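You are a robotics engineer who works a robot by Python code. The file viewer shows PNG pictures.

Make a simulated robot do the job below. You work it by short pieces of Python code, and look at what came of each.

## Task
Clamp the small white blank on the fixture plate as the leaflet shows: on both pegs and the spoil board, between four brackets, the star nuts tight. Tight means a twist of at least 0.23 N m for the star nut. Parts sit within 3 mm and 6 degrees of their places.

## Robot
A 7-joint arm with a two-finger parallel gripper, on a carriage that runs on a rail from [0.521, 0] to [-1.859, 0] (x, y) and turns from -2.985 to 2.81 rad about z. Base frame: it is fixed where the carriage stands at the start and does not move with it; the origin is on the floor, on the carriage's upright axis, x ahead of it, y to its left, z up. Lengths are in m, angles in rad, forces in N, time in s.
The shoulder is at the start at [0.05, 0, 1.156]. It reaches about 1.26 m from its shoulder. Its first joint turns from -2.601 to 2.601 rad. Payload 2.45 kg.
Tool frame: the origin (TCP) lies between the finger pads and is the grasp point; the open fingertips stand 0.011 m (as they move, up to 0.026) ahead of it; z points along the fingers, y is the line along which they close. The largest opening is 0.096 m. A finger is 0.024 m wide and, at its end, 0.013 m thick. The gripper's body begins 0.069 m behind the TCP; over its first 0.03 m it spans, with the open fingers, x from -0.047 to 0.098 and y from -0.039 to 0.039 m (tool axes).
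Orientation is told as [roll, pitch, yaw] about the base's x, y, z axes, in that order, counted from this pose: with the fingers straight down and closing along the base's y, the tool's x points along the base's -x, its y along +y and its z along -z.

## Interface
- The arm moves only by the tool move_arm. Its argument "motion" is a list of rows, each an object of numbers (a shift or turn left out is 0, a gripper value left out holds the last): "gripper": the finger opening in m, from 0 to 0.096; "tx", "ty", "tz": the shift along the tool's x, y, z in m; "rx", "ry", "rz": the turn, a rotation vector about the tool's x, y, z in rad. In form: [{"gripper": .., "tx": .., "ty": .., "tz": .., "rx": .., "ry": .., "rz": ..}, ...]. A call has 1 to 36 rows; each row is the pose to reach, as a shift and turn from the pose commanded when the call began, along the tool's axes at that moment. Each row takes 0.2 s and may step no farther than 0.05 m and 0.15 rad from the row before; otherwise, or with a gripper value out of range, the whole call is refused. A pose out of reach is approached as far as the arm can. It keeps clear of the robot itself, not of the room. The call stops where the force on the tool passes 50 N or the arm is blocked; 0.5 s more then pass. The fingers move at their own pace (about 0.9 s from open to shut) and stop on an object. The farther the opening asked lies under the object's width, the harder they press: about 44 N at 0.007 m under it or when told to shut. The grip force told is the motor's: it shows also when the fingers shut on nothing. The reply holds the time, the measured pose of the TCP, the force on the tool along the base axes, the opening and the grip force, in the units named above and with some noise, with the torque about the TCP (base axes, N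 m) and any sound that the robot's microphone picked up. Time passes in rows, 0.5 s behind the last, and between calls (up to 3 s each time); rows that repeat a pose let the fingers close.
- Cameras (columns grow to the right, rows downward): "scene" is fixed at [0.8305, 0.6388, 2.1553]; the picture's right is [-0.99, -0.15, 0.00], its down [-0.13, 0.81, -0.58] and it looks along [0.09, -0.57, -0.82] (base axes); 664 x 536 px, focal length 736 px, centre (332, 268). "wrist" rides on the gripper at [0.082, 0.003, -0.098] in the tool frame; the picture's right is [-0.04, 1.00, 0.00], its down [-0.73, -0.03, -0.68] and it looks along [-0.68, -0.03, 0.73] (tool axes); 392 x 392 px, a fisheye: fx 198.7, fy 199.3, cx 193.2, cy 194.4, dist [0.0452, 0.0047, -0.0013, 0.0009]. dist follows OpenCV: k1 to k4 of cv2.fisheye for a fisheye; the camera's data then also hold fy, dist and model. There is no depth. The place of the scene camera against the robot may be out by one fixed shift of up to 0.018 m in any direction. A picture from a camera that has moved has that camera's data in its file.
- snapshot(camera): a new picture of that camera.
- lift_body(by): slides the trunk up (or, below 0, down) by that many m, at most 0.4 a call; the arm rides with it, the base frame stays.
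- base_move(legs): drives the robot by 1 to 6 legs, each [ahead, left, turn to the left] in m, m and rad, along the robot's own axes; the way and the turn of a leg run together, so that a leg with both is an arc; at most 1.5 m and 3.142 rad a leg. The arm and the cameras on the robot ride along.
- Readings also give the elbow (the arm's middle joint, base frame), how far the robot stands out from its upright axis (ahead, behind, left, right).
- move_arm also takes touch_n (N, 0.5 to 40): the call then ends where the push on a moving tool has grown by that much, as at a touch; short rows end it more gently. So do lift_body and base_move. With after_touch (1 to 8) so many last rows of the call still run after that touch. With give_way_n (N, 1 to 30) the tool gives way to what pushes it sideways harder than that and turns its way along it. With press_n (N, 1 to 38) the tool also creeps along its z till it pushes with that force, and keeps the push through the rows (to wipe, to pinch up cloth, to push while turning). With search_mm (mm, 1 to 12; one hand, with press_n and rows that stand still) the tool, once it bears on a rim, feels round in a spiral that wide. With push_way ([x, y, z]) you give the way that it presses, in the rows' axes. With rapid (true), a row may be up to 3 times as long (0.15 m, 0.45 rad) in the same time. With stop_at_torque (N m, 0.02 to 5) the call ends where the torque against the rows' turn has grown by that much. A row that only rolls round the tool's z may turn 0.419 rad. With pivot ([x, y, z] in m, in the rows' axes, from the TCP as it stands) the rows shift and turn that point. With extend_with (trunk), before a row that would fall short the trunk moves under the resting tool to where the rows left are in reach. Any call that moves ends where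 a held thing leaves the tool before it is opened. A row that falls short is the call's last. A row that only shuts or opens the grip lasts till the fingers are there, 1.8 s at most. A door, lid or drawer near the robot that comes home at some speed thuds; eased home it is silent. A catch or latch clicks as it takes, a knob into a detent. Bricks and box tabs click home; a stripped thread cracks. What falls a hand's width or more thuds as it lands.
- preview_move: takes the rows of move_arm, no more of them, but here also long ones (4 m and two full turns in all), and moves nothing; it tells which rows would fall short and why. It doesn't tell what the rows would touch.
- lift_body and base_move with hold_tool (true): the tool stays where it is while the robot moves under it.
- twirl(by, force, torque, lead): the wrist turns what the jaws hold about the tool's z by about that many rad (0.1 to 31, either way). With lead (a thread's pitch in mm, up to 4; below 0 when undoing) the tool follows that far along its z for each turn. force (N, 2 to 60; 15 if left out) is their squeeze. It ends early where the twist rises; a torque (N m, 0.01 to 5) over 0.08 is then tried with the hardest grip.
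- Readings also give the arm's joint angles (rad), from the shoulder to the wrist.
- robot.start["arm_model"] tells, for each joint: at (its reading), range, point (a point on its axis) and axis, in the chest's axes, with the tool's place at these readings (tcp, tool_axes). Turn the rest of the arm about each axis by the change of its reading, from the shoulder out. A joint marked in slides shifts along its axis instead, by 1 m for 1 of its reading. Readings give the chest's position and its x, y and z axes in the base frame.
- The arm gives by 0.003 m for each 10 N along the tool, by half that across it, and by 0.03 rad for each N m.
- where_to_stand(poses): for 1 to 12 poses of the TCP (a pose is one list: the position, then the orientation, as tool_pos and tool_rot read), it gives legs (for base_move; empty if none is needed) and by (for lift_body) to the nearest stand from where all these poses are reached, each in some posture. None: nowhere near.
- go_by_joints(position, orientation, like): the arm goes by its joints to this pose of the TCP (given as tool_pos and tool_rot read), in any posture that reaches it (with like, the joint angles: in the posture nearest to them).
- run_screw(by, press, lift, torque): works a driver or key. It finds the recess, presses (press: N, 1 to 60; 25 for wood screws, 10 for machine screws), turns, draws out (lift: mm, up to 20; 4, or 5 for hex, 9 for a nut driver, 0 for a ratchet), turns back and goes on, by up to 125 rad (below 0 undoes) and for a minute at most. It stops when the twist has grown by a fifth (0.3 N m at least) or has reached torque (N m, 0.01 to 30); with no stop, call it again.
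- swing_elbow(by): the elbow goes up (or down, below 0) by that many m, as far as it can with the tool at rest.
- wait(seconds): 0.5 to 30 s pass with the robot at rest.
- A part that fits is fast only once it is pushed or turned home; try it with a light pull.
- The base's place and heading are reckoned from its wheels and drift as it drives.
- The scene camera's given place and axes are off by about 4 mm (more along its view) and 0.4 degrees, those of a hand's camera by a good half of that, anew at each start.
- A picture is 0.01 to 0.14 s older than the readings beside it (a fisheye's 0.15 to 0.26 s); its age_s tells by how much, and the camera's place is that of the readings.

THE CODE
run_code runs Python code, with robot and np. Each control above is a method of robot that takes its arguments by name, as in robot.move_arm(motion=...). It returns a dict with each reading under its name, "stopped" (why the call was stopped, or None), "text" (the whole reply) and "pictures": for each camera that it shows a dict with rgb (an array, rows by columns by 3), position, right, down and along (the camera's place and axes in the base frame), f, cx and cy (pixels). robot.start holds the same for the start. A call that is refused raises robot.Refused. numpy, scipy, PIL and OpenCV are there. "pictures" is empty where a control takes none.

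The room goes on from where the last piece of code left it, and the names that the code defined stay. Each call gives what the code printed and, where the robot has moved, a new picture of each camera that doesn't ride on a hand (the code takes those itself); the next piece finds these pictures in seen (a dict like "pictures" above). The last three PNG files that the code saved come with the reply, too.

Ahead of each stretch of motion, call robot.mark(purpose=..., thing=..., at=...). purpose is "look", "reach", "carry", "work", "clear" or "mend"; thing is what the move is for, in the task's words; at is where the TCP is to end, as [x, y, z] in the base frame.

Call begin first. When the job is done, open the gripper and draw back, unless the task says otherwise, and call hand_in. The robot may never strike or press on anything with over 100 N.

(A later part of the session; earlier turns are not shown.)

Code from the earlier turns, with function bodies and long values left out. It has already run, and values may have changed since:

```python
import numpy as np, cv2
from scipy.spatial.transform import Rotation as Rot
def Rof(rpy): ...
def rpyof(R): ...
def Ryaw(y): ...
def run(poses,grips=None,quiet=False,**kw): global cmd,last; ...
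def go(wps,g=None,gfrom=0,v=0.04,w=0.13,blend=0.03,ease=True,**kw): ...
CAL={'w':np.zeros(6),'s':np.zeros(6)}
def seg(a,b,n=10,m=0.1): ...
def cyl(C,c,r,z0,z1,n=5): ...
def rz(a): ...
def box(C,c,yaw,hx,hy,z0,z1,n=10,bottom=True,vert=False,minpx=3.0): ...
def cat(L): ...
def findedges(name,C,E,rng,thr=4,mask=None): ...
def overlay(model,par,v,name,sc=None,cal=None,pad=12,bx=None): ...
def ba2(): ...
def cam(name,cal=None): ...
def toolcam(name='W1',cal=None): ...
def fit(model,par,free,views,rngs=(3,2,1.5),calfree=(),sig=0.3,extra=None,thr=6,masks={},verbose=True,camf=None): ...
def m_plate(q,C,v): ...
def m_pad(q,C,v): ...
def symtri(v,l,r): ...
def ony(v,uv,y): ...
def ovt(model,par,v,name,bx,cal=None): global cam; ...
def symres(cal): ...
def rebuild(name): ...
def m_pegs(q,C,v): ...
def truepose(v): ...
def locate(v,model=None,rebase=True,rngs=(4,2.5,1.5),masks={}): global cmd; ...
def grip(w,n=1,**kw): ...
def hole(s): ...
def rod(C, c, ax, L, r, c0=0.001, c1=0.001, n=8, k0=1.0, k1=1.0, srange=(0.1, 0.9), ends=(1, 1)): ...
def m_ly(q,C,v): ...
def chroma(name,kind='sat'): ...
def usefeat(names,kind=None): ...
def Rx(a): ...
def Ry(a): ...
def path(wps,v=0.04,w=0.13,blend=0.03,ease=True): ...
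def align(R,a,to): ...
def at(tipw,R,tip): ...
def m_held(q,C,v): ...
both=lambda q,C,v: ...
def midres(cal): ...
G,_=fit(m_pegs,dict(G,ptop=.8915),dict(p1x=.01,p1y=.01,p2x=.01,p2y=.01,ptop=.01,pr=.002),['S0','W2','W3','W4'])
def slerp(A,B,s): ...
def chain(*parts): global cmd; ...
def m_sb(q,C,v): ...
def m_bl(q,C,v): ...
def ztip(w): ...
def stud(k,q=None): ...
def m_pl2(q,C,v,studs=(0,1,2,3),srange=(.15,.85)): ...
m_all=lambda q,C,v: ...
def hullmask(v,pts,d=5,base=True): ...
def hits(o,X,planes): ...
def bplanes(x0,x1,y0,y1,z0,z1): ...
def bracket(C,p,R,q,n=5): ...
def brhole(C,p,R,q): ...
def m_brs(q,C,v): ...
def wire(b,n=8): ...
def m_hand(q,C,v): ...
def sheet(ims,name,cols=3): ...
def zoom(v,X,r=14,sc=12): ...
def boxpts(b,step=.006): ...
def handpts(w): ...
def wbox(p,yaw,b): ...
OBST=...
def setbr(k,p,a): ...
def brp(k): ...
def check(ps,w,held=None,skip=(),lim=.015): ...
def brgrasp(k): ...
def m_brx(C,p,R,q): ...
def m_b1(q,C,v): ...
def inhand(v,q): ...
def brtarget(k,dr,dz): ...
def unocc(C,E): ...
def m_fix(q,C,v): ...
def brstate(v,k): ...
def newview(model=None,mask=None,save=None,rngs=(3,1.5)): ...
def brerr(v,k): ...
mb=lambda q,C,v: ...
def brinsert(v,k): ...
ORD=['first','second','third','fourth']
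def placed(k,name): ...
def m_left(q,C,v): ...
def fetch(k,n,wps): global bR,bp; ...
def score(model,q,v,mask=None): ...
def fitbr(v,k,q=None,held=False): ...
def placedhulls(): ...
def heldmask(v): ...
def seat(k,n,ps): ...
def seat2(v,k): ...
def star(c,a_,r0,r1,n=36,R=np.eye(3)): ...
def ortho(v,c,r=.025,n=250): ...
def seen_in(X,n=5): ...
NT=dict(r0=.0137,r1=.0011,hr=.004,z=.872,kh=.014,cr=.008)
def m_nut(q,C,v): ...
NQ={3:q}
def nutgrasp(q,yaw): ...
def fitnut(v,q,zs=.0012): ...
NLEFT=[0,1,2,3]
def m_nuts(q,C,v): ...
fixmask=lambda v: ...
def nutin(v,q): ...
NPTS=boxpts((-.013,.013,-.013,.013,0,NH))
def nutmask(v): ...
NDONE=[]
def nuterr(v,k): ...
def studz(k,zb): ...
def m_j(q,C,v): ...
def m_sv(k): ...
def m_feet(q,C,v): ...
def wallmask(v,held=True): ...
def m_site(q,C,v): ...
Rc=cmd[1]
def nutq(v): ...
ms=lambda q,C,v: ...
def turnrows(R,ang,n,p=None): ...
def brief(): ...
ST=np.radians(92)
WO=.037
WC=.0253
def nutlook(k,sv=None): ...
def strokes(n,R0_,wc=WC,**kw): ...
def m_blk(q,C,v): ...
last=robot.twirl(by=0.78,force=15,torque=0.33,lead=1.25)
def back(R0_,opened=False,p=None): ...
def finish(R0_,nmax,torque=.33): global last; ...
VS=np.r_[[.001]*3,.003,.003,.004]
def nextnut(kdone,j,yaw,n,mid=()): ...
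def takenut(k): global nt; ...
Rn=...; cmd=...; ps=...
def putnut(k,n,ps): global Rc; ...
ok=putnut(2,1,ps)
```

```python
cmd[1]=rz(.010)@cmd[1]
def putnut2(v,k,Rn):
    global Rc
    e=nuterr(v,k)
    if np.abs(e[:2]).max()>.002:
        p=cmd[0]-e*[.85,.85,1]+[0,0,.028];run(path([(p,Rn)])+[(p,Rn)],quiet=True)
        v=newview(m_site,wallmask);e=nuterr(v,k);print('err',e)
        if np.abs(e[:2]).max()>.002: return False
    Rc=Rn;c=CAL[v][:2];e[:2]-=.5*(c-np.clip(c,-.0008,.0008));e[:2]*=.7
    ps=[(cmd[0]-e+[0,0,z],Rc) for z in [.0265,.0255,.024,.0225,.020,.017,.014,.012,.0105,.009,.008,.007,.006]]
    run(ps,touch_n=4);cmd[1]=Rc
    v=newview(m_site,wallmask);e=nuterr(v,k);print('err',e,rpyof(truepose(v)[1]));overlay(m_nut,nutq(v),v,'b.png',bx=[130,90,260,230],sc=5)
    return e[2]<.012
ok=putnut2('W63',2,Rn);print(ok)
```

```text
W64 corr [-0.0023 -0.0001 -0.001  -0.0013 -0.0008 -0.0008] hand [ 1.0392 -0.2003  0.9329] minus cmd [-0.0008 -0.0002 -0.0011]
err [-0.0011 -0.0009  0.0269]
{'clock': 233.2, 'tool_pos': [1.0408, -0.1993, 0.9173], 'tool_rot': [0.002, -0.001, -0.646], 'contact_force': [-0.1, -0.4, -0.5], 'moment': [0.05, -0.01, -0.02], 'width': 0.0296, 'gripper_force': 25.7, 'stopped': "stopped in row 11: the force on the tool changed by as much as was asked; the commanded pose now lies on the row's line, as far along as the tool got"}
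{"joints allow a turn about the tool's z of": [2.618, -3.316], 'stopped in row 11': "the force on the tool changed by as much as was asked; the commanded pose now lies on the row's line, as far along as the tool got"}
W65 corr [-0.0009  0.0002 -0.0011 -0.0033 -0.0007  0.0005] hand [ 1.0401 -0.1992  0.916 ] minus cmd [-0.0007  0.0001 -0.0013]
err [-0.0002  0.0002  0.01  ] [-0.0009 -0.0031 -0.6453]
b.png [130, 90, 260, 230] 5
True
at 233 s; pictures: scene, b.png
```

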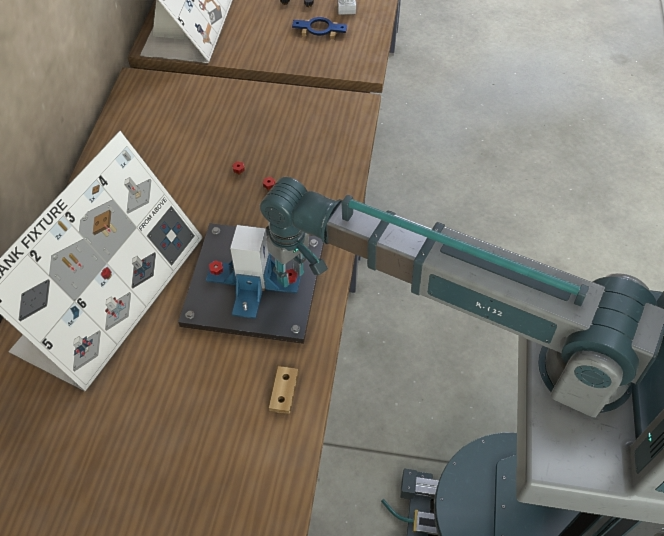

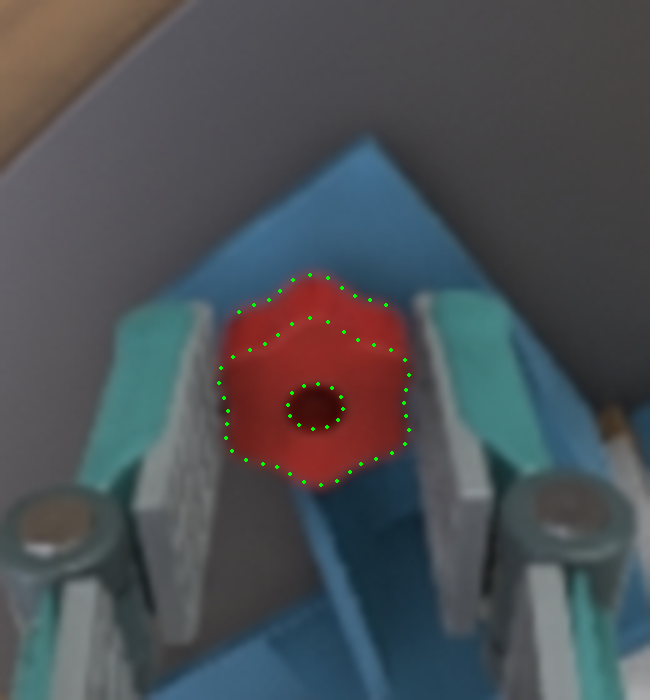

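```python
def rundown(k,n):
    global VS
    VS=np.r_[[.001]*3,.003,.003,.015]
    robot.mark(purpose='work',thing=ORD[n]+' star nut',at=(stud(k)+[0,0,.044]).tolist())
    p=cmd[0]-[0,0,.0012]
    run([(p,Rc)]+turnrows(Rc,ST,5,p),quiet=True,stop_at_torque=.15);brief()
    if last['stopped']: return None
    for i in range(4):
        strokes(3,Rc)
        if last['stopped']: return None
        v,q=nutlook(k,'b.png' if i==3 else None)
        if abs(last['moment'][2])>.14 or q['z']<.8963: break
    return q
q=rundown(2,1)
```

```text
235.0 [1.0429, -0.1997, 0.9163] [0.002, 0.007, -2.247] [5.4, 0.5, 2.1] [0.03, 0.01, 0.06] 0.0296 25.6  {}
244.6 [1.0411, -0.1999, 0.9164] [0.003, 0.008, -2.248] [4.6, 3.6, -0.3] [0.05, -0.08, 0.03] 0.0288 17.3  {}
W66 corr [ 0.0002  0.001  -0.0019 -0.0014  0.0011  0.0182] hand [ 1.0418 -0.1988  0.9143] minus cmd [ 0.0017  0.0004 -0.0005]
  nut top 0.8991 lobe 36.8 score 34 hand-stud [0.0011 0.0011] grip depth 0.0102
254.4 [1.0411, -0.2, 0.9165] [0.003, 0.007, -2.245] [6.1, 2.1, 0.3] [0.04, -0.22, 0.05] 0.0297 20.5  {}
W67 corr [ 0.0005  0.0009 -0.0015  0.0006  0.0002  0.0237] hand [ 1.0417 -0.1989  0.9144] minus cmd [-0.0001 -0.0001  0.    ]
  nut top 0.898 lobe 22.6 score 37 hand-stud [0.001 0.001] grip depth 0.009
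264.6 [1.0409, -0.2002, 0.9166] [0.004, 0.007, -2.25] [4.6, 1.8, -0.1] [0.06, 0.0, 0.04] 0.0291 20.1  {}
W68 corr [ 0.0005  0.0009 -0.0014  0.0007  0.0008  0.0174] hand [ 1.0415 -0.1991  0.9145] minus cmd [-0.0001 -0.0002  0.0002]
  nut top 0.8972 lobe 58.6 score 33 hand-stud [0.0009 0.0008] grip depth 0.0081
274.6 [1.0409, -0.2001, 0.9161] [0.006, 0.009, -2.254] [4.8, 1.6, 0.1] [0.08, -0.04, 0.05] 0.0291 17.1  {}
W69 corr [-0.0001  0.001  -0.0018 -0.0002  0.001   0.0271] hand [ 1.0416 -0.1989  0.9141] minus cmd [ 0.0001  0.0002 -0.0005]
  nut top 0.8961 lobe 45.1 score 32 hand-stud [0.001 0.001] grip depth 0.0075
b.png [130, 90, 260, 230] 6
at 275 s; pictures: scene, b.png
```

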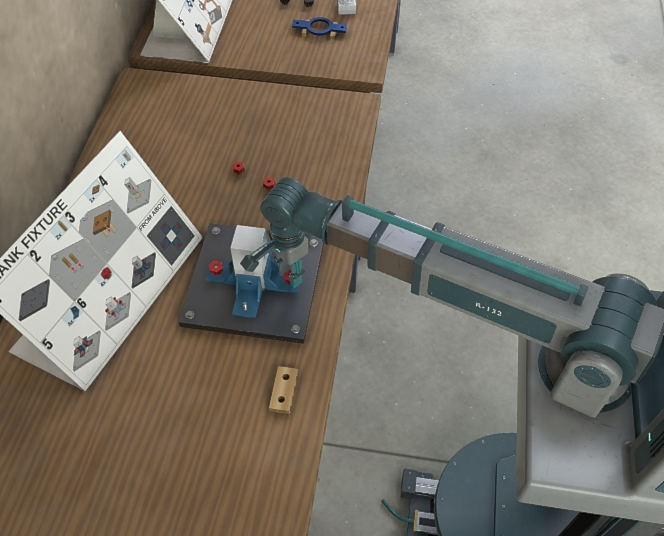

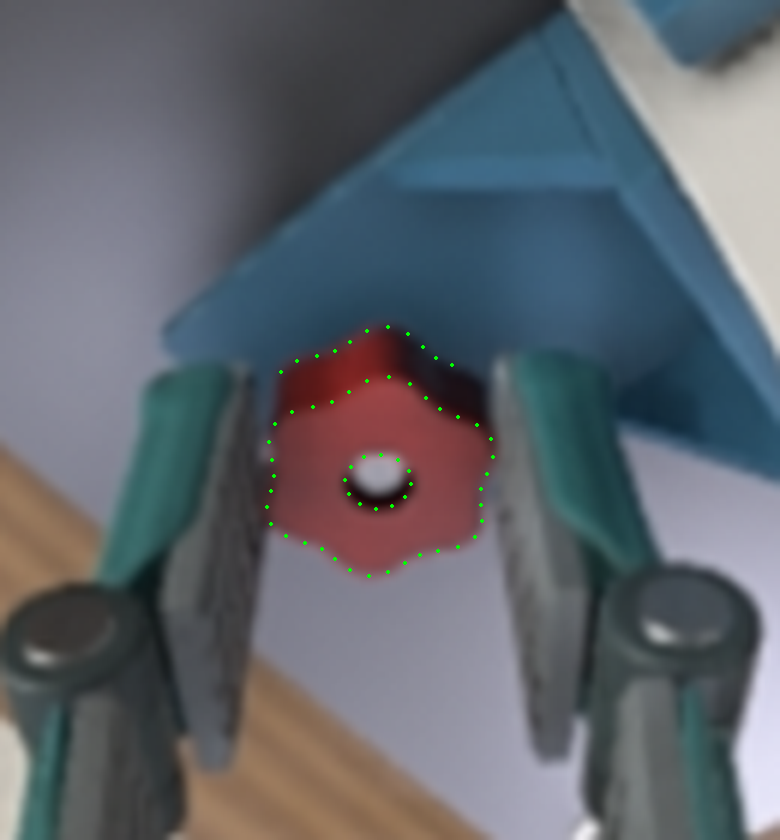

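```python
def back(R0_,opened=False,d=np.zeros(3)):
    an=Rot.from_matrix(cmd[1].T@R0_).as_rotvec()[2];nb=max(1,int(np.ceil(abs(an)/.41)))
    ps=[] if opened else [(cmd[0],cmd[1])]
    if np.any(d): ps+=[(cmd[0]+d,cmd[1]@rz(np.sign(an)*.1))]
    ps+=turnrows(cmd[1],an,nb,cmd[0]+d);run(ps,[WO]*len(ps),quiet=True);brief()
def finish(R0_,nmax,torque=.33,d=np.zeros(3)):
    global last
    for i in range(nmax):
        back(R0_,opened=last['width']>.034,d=d*(i==0))
        if last['stopped']: return False
        y0=last['tool_rot'][2]
        last=robot.twirl(by=1.55,force=15,torque=torque,lead=1.25);brief()
        cmd[1]=Ryaw(last['tool_rot'][2]-.002)
        if last['stopped'] or abs(last['fingers rolled']-1.55)>.06 or last['text'].strip().split('\n')[-1][:8]!='strokes:': print(last['text'].split('chest axes')[1]);return True
    return False
finish(Rc,6,d=np.array([.0008,-.0005,0]))
v,q=nutlook(2,'b.png')
```

```text
277.1 [1.0412, -0.2003, 0.9159] [0.009, 0.0, -0.644] [-0.1, 1.0, -0.4] [-0.01, -0.02, 0.0] 0.0366 0.0  {}
282.1 [1.0415, -0.2, 0.9157] [-0.001, 0.001, -2.194] [0.0, 0.7, -0.6] [0.02, -0.01, 0.05] 0.0444 0.1  {'mean force': [-0.14, -0.01, -0.17], 'fingers rolled': 1.553, 'strokes': 2}
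283.5 [1.0409, -0.2001, 0.9156] [0.008, 0.003, -0.646] [0.8, -0.6, -0.2] [-0.01, -0.01, -0.01] 0.0368 0.0  {}
288.5 [1.0426, -0.1999, 0.9147] [-0.003, 0.006, -2.196] [0.3, 0.1, -0.4] [-0.01, -0.01, -0.01] 0.0439 0.0  {'mean force': [0.17, 0.36, 0.03], 'fingers rolled': 1.553, 'strokes': 2}
290.0 [1.0413, -0.2006, 0.9155] [0.001, 0.002, -0.639] [0.2, 0.3, 0.8] [0.0, 0.0, 0.0] 0.0366 0.0  {}
295.0 [1.0413, -0.1996, 0.9141] [0.005, 0.004, -2.194] [-0.6, 0.2, -0.5] [0.02, -0.02, 0.02] 0.0442 0.1  {'mean force': [-0.2, 0.01, -0.04], 'fingers rolled': 1.553, 'strokes': 2}
296.4 [1.0413, -0.1996, 0.9141] [0.005, -0.001, -0.641] [0.1, 1.0, 0.1] [0.01, 0.05, -0.01] 0.0368 0.1  {}
305.8 [1.0411, -0.1999, 0.9137] [0.005, 0.008, -2.069] [-0.1, 0.3, 0.2] [0.0, -0.02, 0.0] 0.0434 0.0 the twist at the wrist rose to the torque asked for {'mean force': [0.1, 0.19, -0.09], 'fingers rolled': 1.065, 'strokes': 3}
: [[1.0, -0.0032, 0.0], [0.0032, 1.0, 0.0], [0.0, 0.0, 1.0]]
fingers rolled: 1.065
strokes: 3
stopped: the twist at the wrist rose to the torque asked for
W70 corr [-0.0005  0.0006 -0.0003 -0.0012  0.0021  0.0011] hand [ 1.0412 -0.1995  0.9137] minus cmd [-0.0012 -0.0001 -0.0004]
  nut top 0.895 lobe 55.9 score 40 hand-stud [0.0005 0.0004] grip depth 0.0068
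b.png [130, 90, 260, 230] 6
at 306 s; pictures: scene, b.png
```

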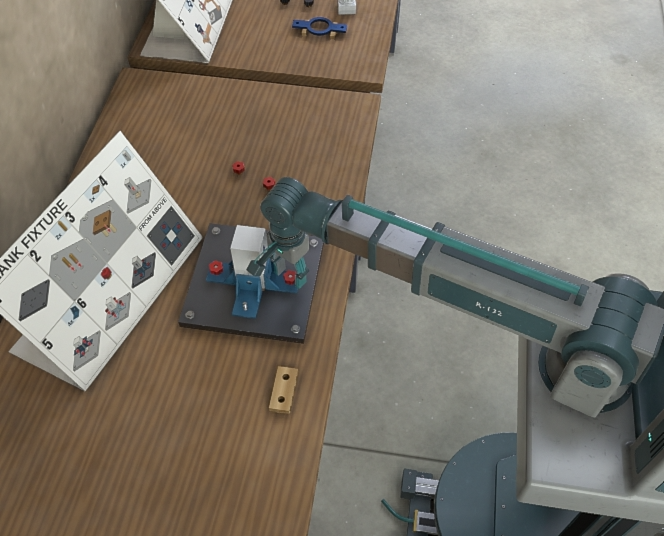

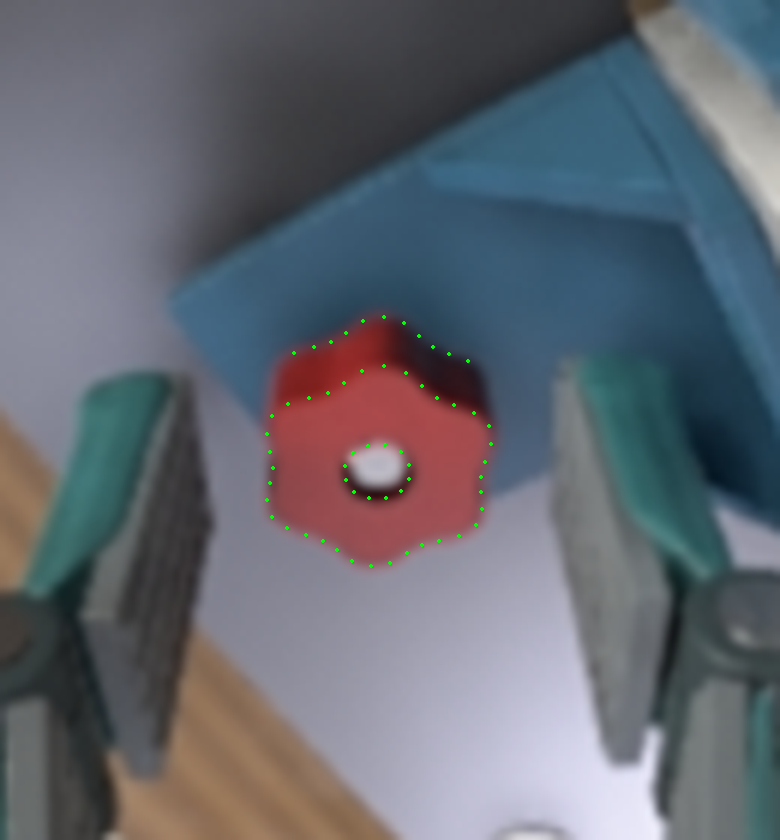

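```python
VS=np.r_[[.001]*3,.003,.003,.002]
cmd[1]=Rof([.002,.004,last['tool_rot'][2]-.001])
ok=nextnut(2,3,-.6,2,[(1.02,-.25,.975,.2),(1.05,-.35,.97,.6)])
if ok:
    k=1;Rn=Ryaw(np.radians(40))
    ps=path([(cmd[0]+[0,0,.08],cmd[1]),(np.array([1.015,-.28,.97]),slerp(cmd[1],Rn,.3)),(np.array([1.015,-.15,.97]),slerp(cmd[1],Rn,.5)),(studz(k,.06)+[-.05,.022,0],slerp(cmd[1],Rn,.8)),(studz(k,.055)+[0,.005,0],Rn),(studz(k,.030),Rn)],blend=.018,v=.038)
    check(ps,.03,nt+NPTS,lim=.025)
```

```text
16 rows; near: [(('finger-', 'done2'), 0.0021, 0), (('finger+', 'done2'), 0.0022, 0), (('finger+', 'brAg1'), 0.0043, 0), (('body', 'blank'), 0.0046, 0), (('knuckle+', 'blank'), 0.0046, 0), (('finger+', 'brAw'), 0.0089, 0), (('knuckle+', 'brAw'), 0.0105, 0), (('finger+', 'stud2'), 0.0118, 0), (('finger-', 'stud2'), 0.0121, 0), (('finger+', 'blank'), 0.0134, 0), (('finger+', 'nut3'), 0.0136, 15), (('finger-', 'nut3'), 0.0136, 15), (('knuckle+', 'brCw'), 0.0142, 0)]
{'clock': 309.3, 'tool_pos': [1.144, -0.4698, 0.9103], 'tool_rot': [0.005, 0.003, -0.552], 'contact_force': [0.3, 0.3, -0.4], 'moment': [0.01, -0.03, 0.02], 'width': 0.0434, 'gripper_force': 0.0, 'stopped': None}
{"joints allow a turn about the tool's z of": [2.967, -2.793]}
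W71 corr [-0.0002 -0.0002  0.0004 -0.0019 -0.0021 -0.0008] hand [ 1.1442 -0.4703  0.9103] minus cmd [ 0.001  -0.0002  0.0009]
W71 nut score 38 {'x': 1.1435, 'y': -0.4701, 'z': 0.8711, 'a': 0.493}
a.png [0, 0, 392, 392] 2
W72 corr [ 0.     -0.0007 -0.     -0.0019 -0.0013 -0.0004] hand [ 1.1435 -0.4701  0.8865] minus cmd [ 0.      0.     -0.0005]
W72 nut score 42 {'x': 1.1435, 'y': -0.4702, 'z': 0.8713, 'a': 0.4944}
before grip [-0.0001 -0.      0.0152] -0.0002721733921643432
{'clock': 311.2, 'tool_pos': [1.1434, -0.4695, 0.8863], 'tool_rot': [0.005, 0.003, -0.552], 'contact_force': [0.7, 0.3, -0.2], 'moment': [0.01, -0.03, -0.01], 'width': 0.0293, 'gripper_force': 25.3, 'stopped': None}
{'mean force': [0.23, -0.21, 0.13], "joints allow a turn about the tool's z of": [2.967, -2.793]}
W73 corr [ 0.0008 -0.0008 -0.0013 -0.0015  0.0007 -0.0015] hand [ 1.1444 -0.4702  0.8851] minus cmd [ 0.0009 -0.     -0.0013]
W73 nut score 30 {'x': 1.1443, 'y': -0.47, 'z': 0.8711, 'a': 0.5074}
in hand [0.0001 0.     0.0141] 0.013857426789658622 [ 0.0029  0.0024 -0.5536]
c.png [161, 132, 223, 199] 10
21 rows; near: [(('body', 'blank'), 0.0046, 20), (('held', 'table'), 0.0053, 0), (('held', 'stud1'), 0.006, 20), (('knuckle-', 'blank'), 0.0119, 20), (('finger-', 'brBg-1'), 0.012, 20), (('finger+', 'table'), 0.015, 0), (('finger-', 'table'), 0.015, 0), (('cam', 'blank'), 0.0153, 20), (('finger+', 'stud1'), 0.0157, 20), (('finger-', 'stud1'), 0.0157, 20), (('finger-', 'brBw'), 0.0161, 20), (('held', 'brBg-1'), 0.0188, 20), (('held', 'brBg1'), 0.0193, 19), (('finger-', 'blank'), 0.0206, 20), (('finger-', 'brBg1'), 0.0215, 20), (('knuckle-', 'brBw'), 0.0247, 20), (('knuckle-', 'brDw'), 0.0247, 20)]
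at 311 s; pictures: scene, a.png, c.png
```

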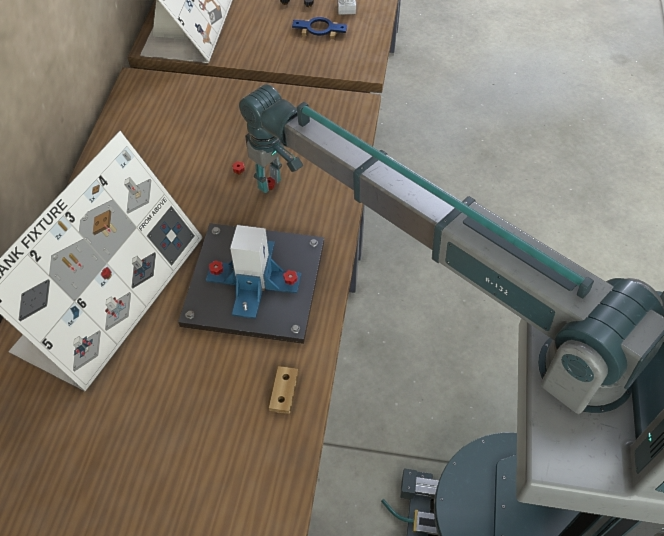

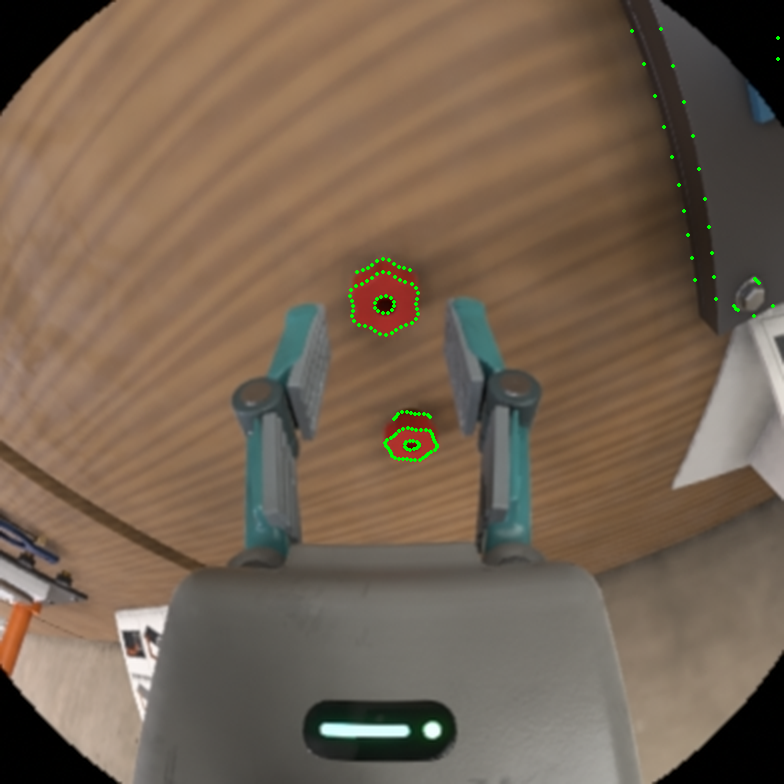

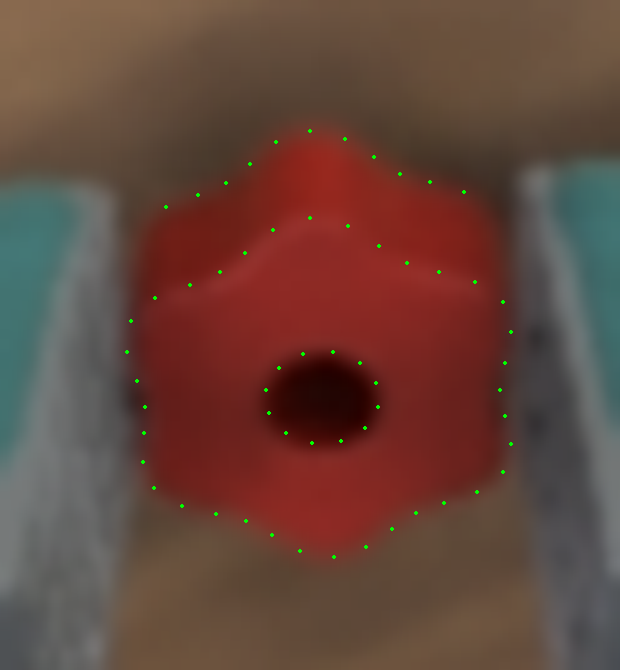

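```python
nt=np.array([-.0004,0,.0149]);cmd[0]=truepose('W72')[0]
def putnut(k,n,ps,Rn):
    robot.mark(purpose='carry',thing=ORD[n]+' star nut',at=studz(k,.01).tolist())
    run(ps)
    if last['stopped']: return False
    v=newview(m_site,wallmask,rngs=(4,2.5,1.5));e=nuterr(v,k);print('err',e,rpyof(truepose(v)[1]));overlay(m_site,G,v,'a.png',2,bx=[0,0,392,392])
    q=nutq(v);q1=fitnut(v,q,.0003)
    if np.hypot(q1['x']-q['x'],q1['y']-q['y'])>.0008 or np.abs(e[:2]).max()>.006: return False
    cmd[1]=slerp(cmd[1],truepose(v)[1],.5)
    return putnut2(v,k,Rn)
ps=path([(cmd[0]+[0,0,.08],cmd[1]),(np.array([1.015,-.28,.97]),slerp(cmd[1],Rn,.3)),(np.array([1.015,-.15,.97]),slerp(cmd[1],Rn,.5)),(studz(k,.06)+[-.05,.024,0],slerp(cmd[1],Rn,.8)),(studz(k,.055)+[0,.007,0],Rn),(studz(k,.030)+[0,.001,0],Rn)],blend=.018,v=.038)
ok=putnut(1,2,ps,Rn);print(ok)
if ok: q=rundown(1,2)
```

```text
{'clock': 315.9, 'tool_pos': [1.1203, -0.1179, 0.9363], 'tool_rot': [0.0, -0.001, 0.697], 'contact_force': [0.2, -0.5, 0.4], 'moment': [-0.01, 0.01, 0.01], 'width': 0.0293, 'gripper_force': 25.6, 'stopped': None}
{"joints allow a turn about the tool's z of": [3.84, -2.094]}
W74 corr [-0.0001 -0.0004 -0.0006  0.001  -0.0024  0.0006] hand [ 1.1201 -0.1186  0.9355] minus cmd [-0.0007  0.0003  0.0001]
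err [-0.0003  0.0016  0.0301] [-0.001  -0.0034  0.6972]
a.png [0, 0, 392, 392] 2
W74 nut score 30 {'x': 1.1209, 'y': -0.1182, 'z': 0.9204, 'a': 0.7095}
{'clock': 318.8, 'tool_pos': [1.1204, -0.1212, 0.9157], 'tool_rot': [0.0, 0.001, 0.697], 'contact_force': [0.1, -0.5, 0.4], 'moment': [-0.03, 0.0, -0.01], 'width': 0.0293, 'gripper_force': 25.1, 'stopped': "stopped in row 12: the force on the tool changed by as much as was asked; the commanded pose now lies on the row's line, as far along as the tool got"}
{"joints allow a turn about the tool's z of": [3.84, -2.094], 'stopped in row 12': "the force on the tool changed by as much as was asked; the commanded pose now lies on the row's line, as far along as the tool got"}
W75 corr [-0.0004 -0.0002  0.0002  0.0019 -0.0031  0.0007] hand [ 1.1199 -0.1208  0.9159] minus cmd [-0.0005  0.0004  0.0002]
err [-0.0006 -0.0005  0.0105] [ 0.0002 -0.0042  0.6974]
b.png [130, 90, 260, 230] 5
True
320.5 [1.1206, -0.1187, 0.9161] [0.002, -0.002, -0.906] [0.5, -0.5, 3.5] [0.02, 0.01, 0.03] 0.0293 25.4  {}
329.9 [1.1216, -0.1201, 0.914] [0.001, -0.002, -0.906] [1.8, -3.1, 0.1] [-0.17, -0.01, 0.04] 0.0286 17.1  {}
W76 corr [-0.0005  0.0002  0.     -0.0015  0.0003  0.0266] hand [ 1.1212 -0.12    0.914 ] minus cmd [ 0.0013  0.0008 -0.0006]
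  nut top 0.8998 lobe 53.9 score 23 hand-stud [ 0.0003 -0.0001] grip depth 0.0112
339.7 [1.122, -0.1207, 0.9146] [0.0, -0.003, -0.907] [0.0, -3.6, 0.3] [-0.01, 0.04, 0.03] 0.0294 21.0  {}
W77 corr [-0.0012  0.0007  0.0001  0.001  -0.0023  0.0211] hand [ 1.1207 -0.1199  0.9147] minus cmd [-0.0004  0.0001  0.0007]
  nut top 0.8989 lobe 36.4 score 31 hand-stud [-0.  0.] grip depth 0.0096
349.1 [1.1203, -0.1201, 0.9137] [0.0, -0.003, -0.907] [1.0, -2.9, 0.5] [-0.02, -0.02, 0.04] 0.0287 17.0  {}
W78 corr [-0.0004  0.0003 -0.      0.0007 -0.0024  0.0206] hand [ 1.1205 -0.1197  0.914 ] minus cmd [-0.0003  0.0002 -0.0007]
  nut top 0.8979 lobe 23.7 score 26 hand-stud [-0.0003  0.0003] grip depth 0.0093
358.7 [1.1204, -0.1203, 0.9134] [0.002, -0.005, -0.905] [2.1, -2.8, -0.4] [-0.03, -0.04, 0.0] 0.0296 21.0  {}
W79 corr [-0.0002  0.0003  0.0001 -0.0001 -0.0017  0.0208] hand [ 1.1205 -0.1199  0.9136] minus cmd [ 0.0001 -0.0002 -0.0004]
  nut top 0.8968 lobe 6.9 score 22 hand-stud [-0.0002 -0.    ] grip depth 0.0086
b.png [130, 90, 260, 230] 6
at 359 s; pictures: scene, a.png, b.png
```

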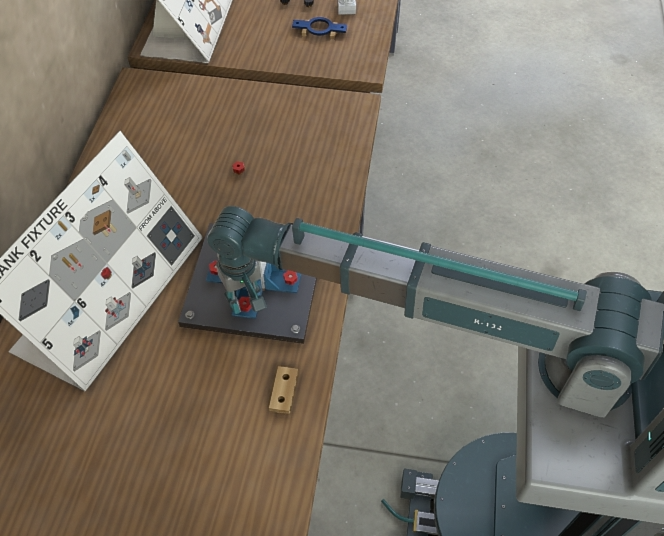

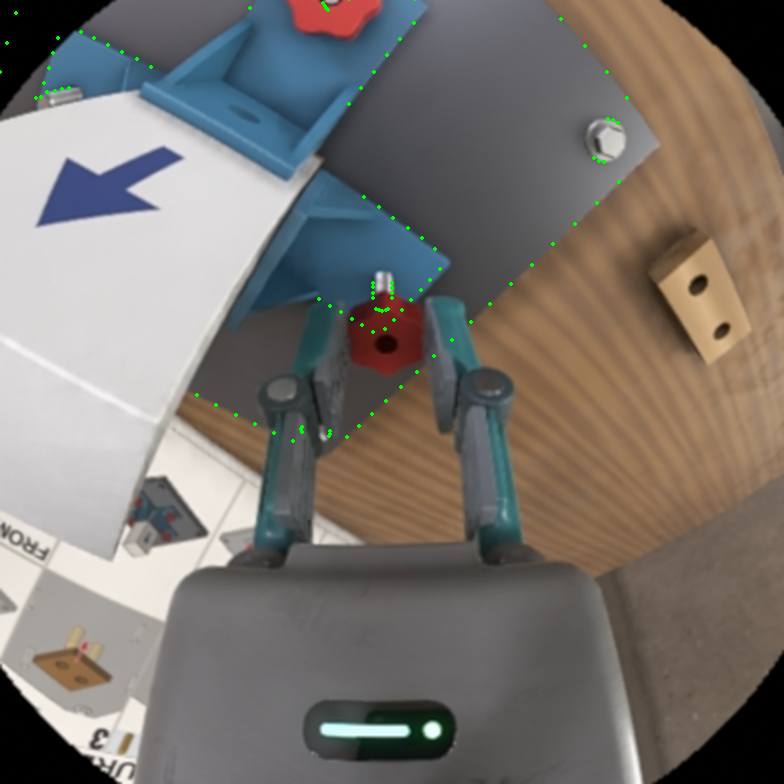

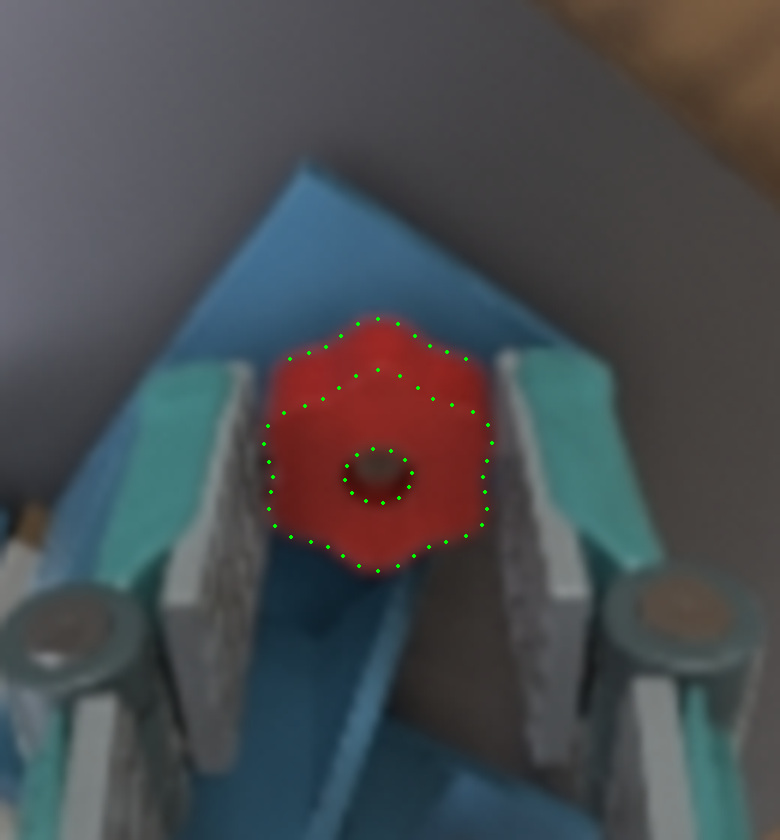

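```python
strokes(1,Rc)
finish(Rc,6,d=np.array([.0002,-.0004,.0004]))
v,q=nutlook(1,'b.png')
```

```text
362.3 [1.1205, -0.1204, 0.914] [0.004, 0.005, -0.901] [1.2, -1.2, 0.1] [0.04, -0.15, 0.02] 0.0296 21.1  {}
364.5 [1.121, -0.1198, 0.916] [0.001, -0.004, 0.701] [-0.1, -1.4, 0.8] [0.01, 0.01, 0.01] 0.0364 0.1  {}
369.5 [1.1208, -0.1195, 0.9157] [0.002, -0.004, -0.85] [-0.3, 0.3, 0.4] [-0.03, -0.01, 0.03] 0.0439 0.1  {'mean force': [-0.05, -0.04, -0.53], 'fingers rolled': 1.553, 'strokes': 2}
370.9 [1.1208, -0.1196, 0.9158] [0.005, -0.003, 0.7] [-0.3, 1.4, -0.4] [0.02, -0.01, 0.02] 0.0374 0.0  {}
376.0 [1.1208, -0.1196, 0.9155] [0.003, 0.0, -0.853] [-0.4, -0.3, -0.5] [0.0, 0.01, -0.03] 0.0442 0.1  {'mean force': [-0.25, 0.06, 0.1], 'fingers rolled': 1.553, 'strokes': 2}
377.5 [1.1209, -0.1196, 0.9155] [0.004, 0.0, 0.707] [0.1, 0.1, 0.6] [0.0, 0.03, -0.03] 0.037 0.0  {}
387.6 [1.1216, -0.1199, 0.9144] [0.004, -0.001, 0.019] [-0.7, 0.3, -0.1] [-0.02, -0.01, 0.0] 0.0433 0.0 the twist at the wrist rose to the torque asked for {'mean force': [0.17, 0.06, -0.07], 'fingers rolled': 1.187, 'strokes': 3}
: [[1.0, -0.0032, 0.0], [0.0032, 1.0, 0.0], [0.0, 0.0, 1.0]]
fingers rolled: 1.187
strokes: 3
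stopped: the twist at the wrist rose to the torque asked for
W80 corr [-0.0004 -0.001  -0.0008  0.0021 -0.0039 -0.0068] hand [ 1.1215 -0.1204  0.9138] minus cmd [ 0.0007 -0.0001 -0.0002]
  nut top 0.8955 lobe 15.5 score 36 hand-stud [ 0.0007 -0.0003] grip depth 0.0071
b.png [130, 90, 260, 230] 6
at 388 s; pictures: scene, b.png
```

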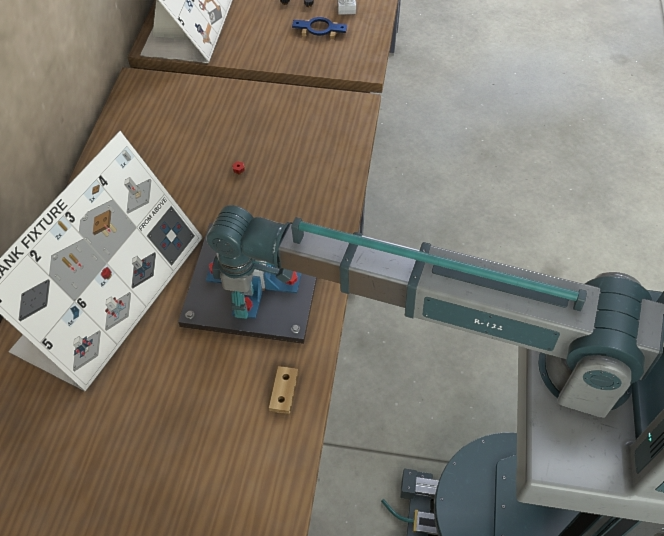

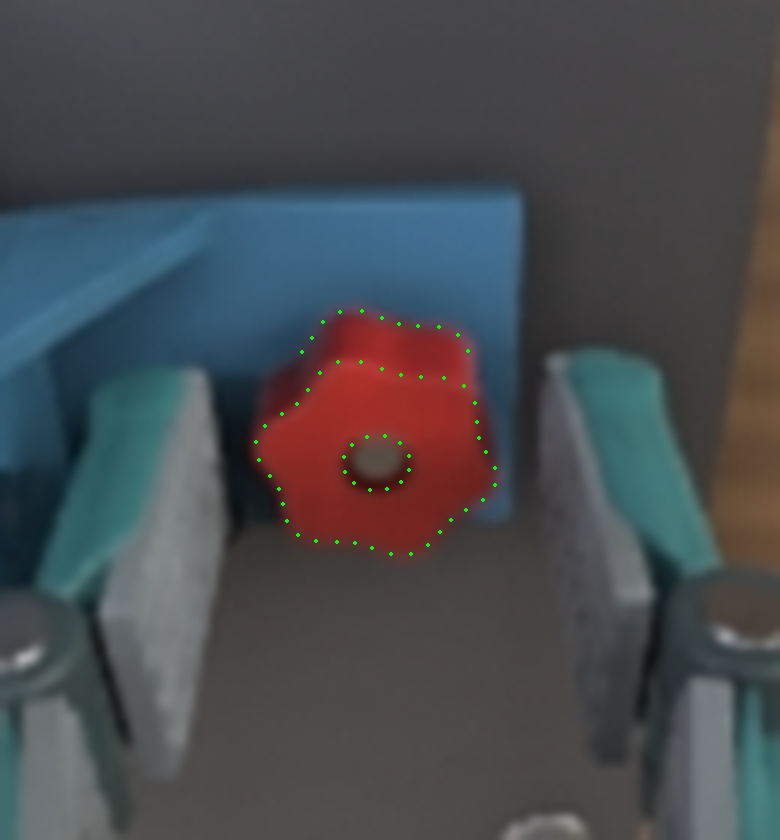

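```python
VS=np.r_[[.001]*3,.003,.003,.002]
cmd[1]=Rof([.003,-.002,last['tool_rot'][2]-.003])
ok=nextnut(1,2,0,3,[(1.19,-.11,.975,.1),(1.215,-.19,.975,.3),(1.215,-.33,.975,.6)])
if ok:
    k=3;Rn=Ryaw(np.radians(54))
    ps=path([(cmd[0]+[0,0,.075],slerp(cmd[1],Rn,.05)),(studz(k,.055)+[0,-.008,0],Rn),(studz(k,.030)+[0,-.001,0],Rn)],blend=.018,v=.038)
    check(ps,.03,nt+NPTS,lim=.025)
```

```text
18 rows; near: [(('knuckle-', 'blank'), 0.0065, 0), (('finger-', 'done1'), 0.0069, 0), (('finger+', 'done1'), 0.0075, 0), (('finger-', 'brBg-1'), 0.0077, 0), (('finger-', 'brBg1'), 0.0101, 0), (('finger-', 'brBw'), 0.0102, 0), (('knuckle-', 'brBw'), 0.0102, 0), (('body', 'blank'), 0.0108, 0), (('knuckle-', 'brDw'), 0.0127, 0), (('finger+', 'nut2'), 0.0136, 17), (('finger-', 'nut2'), 0.0136, 17), (('finger-', 'blank'), 0.0147, 0)]
{'clock': 391.5, 'tool_pos': [1.2255, -0.5065, 0.9101], 'tool_rot': [-0.002, 0.0, -0.224], 'contact_force': [-0.5, -0.6, -0.4], 'moment': [-0.01, 0.01, 0.0], 'width': 0.0433, 'gripper_force': 0.1, 'stopped': None}
{"joints allow a turn about the tool's z of": [3.316, -2.618]}
W81 corr [ 0.0002 -0.0004  0.0008  0.0015 -0.0006 -0.0037] hand [ 1.2261 -0.5066  0.9111] minus cmd [0.0019 0.0006 0.0017]
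W81 nut score 38 {'x': 1.2242, 'y': -0.5073, 'z': 0.8712, 'a': -0.1841}
a.png [0, 0, 392, 392] 2
W82 corr [-0.0012  0.001   0.0003 -0.0028 -0.0009 -0.0003] hand [ 1.2236 -0.5068  0.886 ] minus cmd [-0.0007  0.0005 -0.001 ]
W82 nut score 41 {'x': 1.2244, 'y': -0.5073, 'z': 0.8712, 'a': -0.1719}
before grip [-0.0009 -0.0003  0.0148] 0.009080199664146416
{'clock': 393.6, 'tool_pos': [1.2244, -0.5078, 0.8856], 'tool_rot': [-0.002, 0.001, -0.182], 'contact_force': [0.0, -0.7, 0.5], 'moment': [0.01, 0.0, -0.02], 'width': 0.0298, 'gripper_force': 26.1, 'stopped': None}
{"joints allow a turn about the tool's z of": [3.316, -2.443]}
W83 corr [-0.     -0.0004 -0.0005 -0.0009 -0.      0.    ] hand [ 1.2246 -0.5081  0.8852] minus cmd [ 0.0005 -0.001  -0.0007]
W83 nut score 32 {'x': 1.225, 'y': -0.5083, 'z': 0.8711, 'a': -0.16}
in hand [-0.0004 -0.      0.0142] 0.021757166398620797 [-0.0032  0.0004 -0.1818]
c.png [161, 133, 223, 199] 10
14 rows; near: [(('held', 'table'), 0.0055, 0), (('held', 'stud3'), 0.006, 13), (('block', 'blank'), 0.0082, 13), (('body', 'blank'), 0.0084, 13), (('finger+', 'table'), 0.0153, 0), (('finger-', 'table'), 0.0153, 0), (('finger+', 'brCg-1'), 0.0155, 13), (('finger+', 'stud3'), 0.0158, 13), (('finger-', 'stud3'), 0.0158, 13), (('knuckle+', 'blank'), 0.0168, 13), (('held', 'brCg-1'), 0.0184, 13), (('held', 'brCg1'), 0.0194, 13), (('finger+', 'brCw'), 0.0203, 13), (('finger+', 'blank'), 0.0247, 13), (('knuckle+', 'brAw'), 0.0248, 13), (('knuckle+', 'brCw'), 0.0248, 13)]
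at 394 s; pictures: scene, a.png, c.png
```

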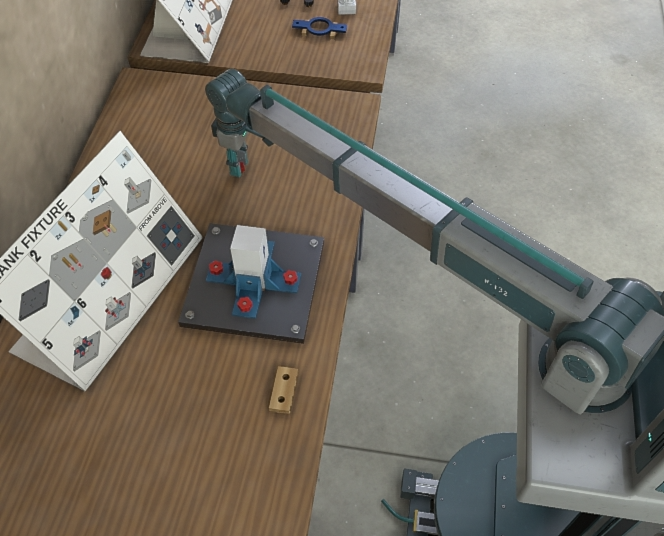

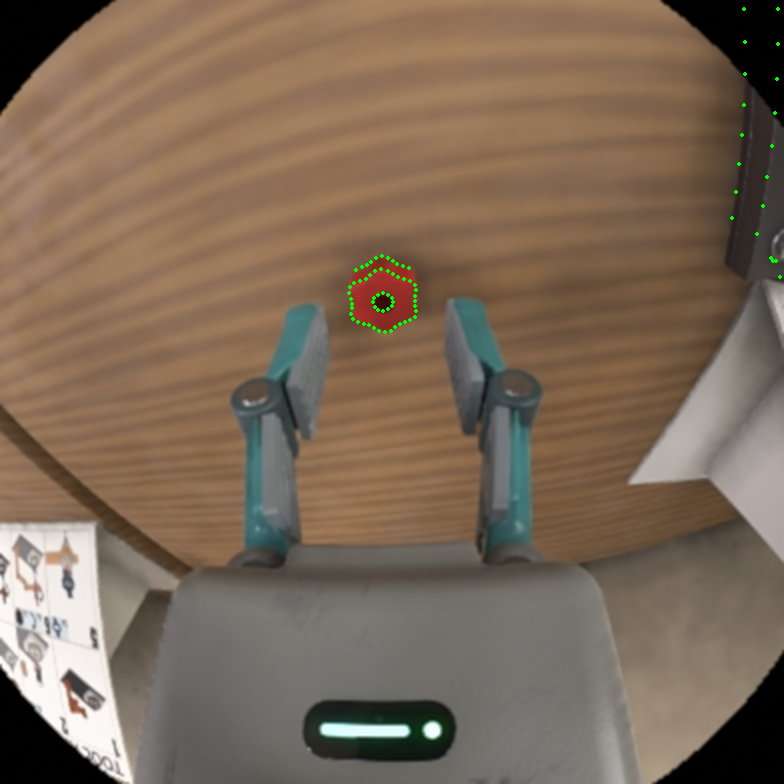

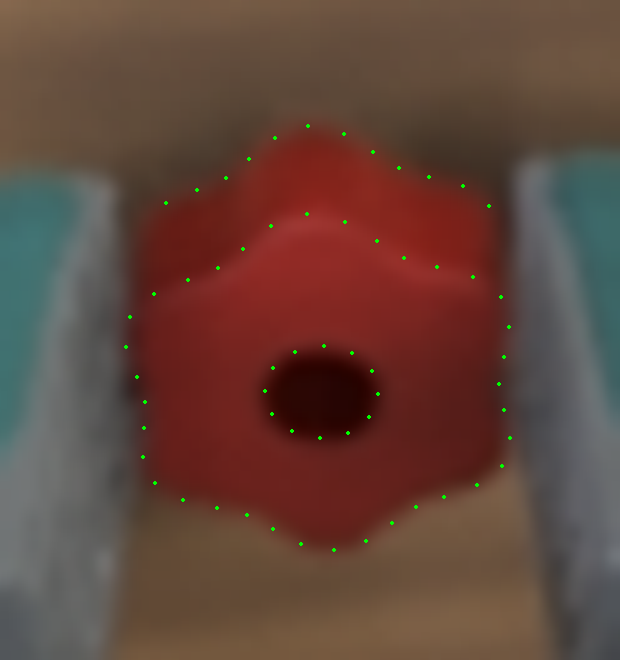

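```python
nt=np.array([-.0006,0,.0145])
def strokes(n,R0_,wc=WC,d=np.zeros(3),**kw):
    ps=[];gs=[];R1=R0_@rz(ST);p=cmd[0]+d
    for i in range(n):
        Rs_=cmd[1] if i==0 else R1;an=Rot.from_matrix(Rs_.T@R0_).as_rotvec()[2];nb=max(1,int(np.ceil(abs(an)/.41)))
        o=[(cmd[0] if i==0 else p,Rs_)]+([(p,Rs_@rz(-.1))] if i==0 and np.any(d) else [])+turnrows(Rs_,an,nb,p)
        ps+=o+[(p,R0_)]+turnrows(R0_,ST,4,p);gs+=[WO]*len(o)+[wc]*5
    run(ps,gs,quiet=True,**kw);brief()
def rundown(k,n,d):
    global VS
    VS=np.r_[[.001]*3,.003,.003,.015]
    robot.mark(purpose='work',thing=ORD[n]+' star nut',at=(stud(k)+[0,0,.044]).tolist())
    p=cmd[0]-[0,0,.0012]
    run([(p,Rc)]+turnrows(Rc,ST,5,p),quiet=True,stop_at_torque=.15);brief()
    if last['stopped']: return None
    for i in range(4):
        strokes(3,Rc,d=d*(i==0))
        if last['stopped']: return None
        v,q=nutlook(k,'b.png' if i==3 else None)
        if abs(last['moment'][2])>.14 or q['z']<.8963: break
    return q
ok=putnut(3,3,ps,Rn);print(ok)
if ok: q=rundown(3,3,Rn[:,0]*nt[0]+[0,0,.001])
```

```text
{'clock': 396.7, 'tool_pos': [1.1201, -0.2814, 0.9362], 'tool_rot': [0.004, 0.0, 0.948], 'contact_force': [-0.1, 0.3, -0.9], 'moment': [0.02, 0.02, -0.01], 'width': 0.0298, 'gripper_force': 25.7, 'stopped': None}
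{"joints allow a turn about the tool's z of": [4.363, -1.571]}
W84 corr [-0.0002 -0.0017  0.0011  0.0008 -0.002   0.0008] hand [ 1.1195 -0.2828  0.9373] minus cmd [-0.0012 -0.0018  0.0026]
err [-0.0008 -0.0022  0.0323] [ 0.002  -0.0016  0.9488]
a.png [0, 0, 392, 392] 2
W84 nut score 32 {'x': 1.1201, 'y': -0.282, 'z': 0.9229, 'a': 0.9572}
W85 corr [-0.0009 -0.0008 -0.0006  0.0009 -0.001   0.0009] hand [ 1.1203 -0.2801  0.9307] minus cmd [ 0.0001  0.0008 -0.0023]
err [-0.      0.0005  0.0257]
{'clock': 400.5, 'tool_pos': [1.121, -0.2816, 0.9166], 'tool_rot': [0.002, 0.0, 0.946], 'contact_force': [0.1, -1.0, 1.1], 'moment': [0.0, -0.05, 0.0], 'width': 0.0298, 'gripper_force': 25.5, 'stopped': "stopped in row 12: the force on the tool changed by as much as was asked; the commanded pose now lies on the row's line, as far along as the tool got"}
{"joints allow a turn about the tool's z of": [4.363, -1.571], 'stopped in row 12': "the force on the tool changed by as much as was asked; the commanded pose now lies on the row's line, as far along as the tool got"}
W86 corr [-0.0006  0.0001 -0.001   0.0005 -0.0024  0.0017] hand [ 1.1202 -0.2812  0.9157] minus cmd [-0.0008  0.0004 -0.0009]
err [-0.0001 -0.0007  0.0106] [ 0.0007 -0.0021  0.9477]
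b.png [130, 90, 260, 230] 5
True
402.3 [1.1201, -0.2794, 0.9162] [0.002, 0.003, -0.66] [0.5, 0.1, 3.2] [0.02, -0.02, 0.03] 0.0298 25.7  {}
411.9 [1.1214, -0.2801, 0.9151] [-0.004, 0.002, -0.657] [-0.4, -1.5, -0.6] [0.0, 0.0, 0.04] 0.029 16.6  {}
W87 corr [-0.0006 -0.0006 -0.0009  0.0028  0.0033  0.0195] hand [ 1.1209 -0.2804  0.9143] minus cmd [ 0.0003  0.0003 -0.0012]
  nut top 0.8989 lobe 7.5 score 32 hand-stud [ 0.0001 -0.0004] grip depth 0.01
422.3 [1.1216, -0.2803, 0.9152] [-0.003, 0.0, -0.661] [-0.3, -1.1, -0.4] [0.02, -0.01, 0.0] 0.029 17.0  {}
W88 corr [-0.0006 -0.0006 -0.001   0.0027  0.0028  0.0181] hand [ 1.1211 -0.2806  0.9143] minus cmd [ 0.0002 -0.0002  0.0001]
  nut top 0.8979 lobe 39.7 score 27 hand-stud [ 0.0003 -0.0007] grip depth 0.009
431.9 [1.1217, -0.2803, 0.9146] [-0.001, 0.003, -0.662] [-0.4, -3.6, -0.3] [0.0, -0.08, 0.06] 0.0298 21.0  {}
W89 corr [-0.0007 -0.0011 -0.0009  0.0023  0.0035  0.0167] hand [ 1.1211 -0.2806  0.9138] minus cmd [ 0.0001  0.     -0.0005]
  nut top 0.8971 lobe 17.9 score 33 hand-stud [ 0.0003 -0.0006] grip depth 0.0086
441.5 [1.1216, -0.2803, 0.9152] [-0.004, -0.003, -0.664] [3.0, -2.1, 0.0] [-0.05, -0.06, 0.03] 0.0288 15.8  {}
W90 corr [-0.001  -0.0007 -0.0011  0.003   0.0023  0.0166] hand [ 1.121  -0.2805  0.9143] minus cmd [-0.0001  0.0001  0.0005]
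  nut top 0.896 lobe 7.9 score 30 hand-stud [ 0.0003 -0.0006] grip depth 0.0071
b.png [130, 90, 260, 230] 6
at 441 s; pictures: scene, a.png, b.png
```

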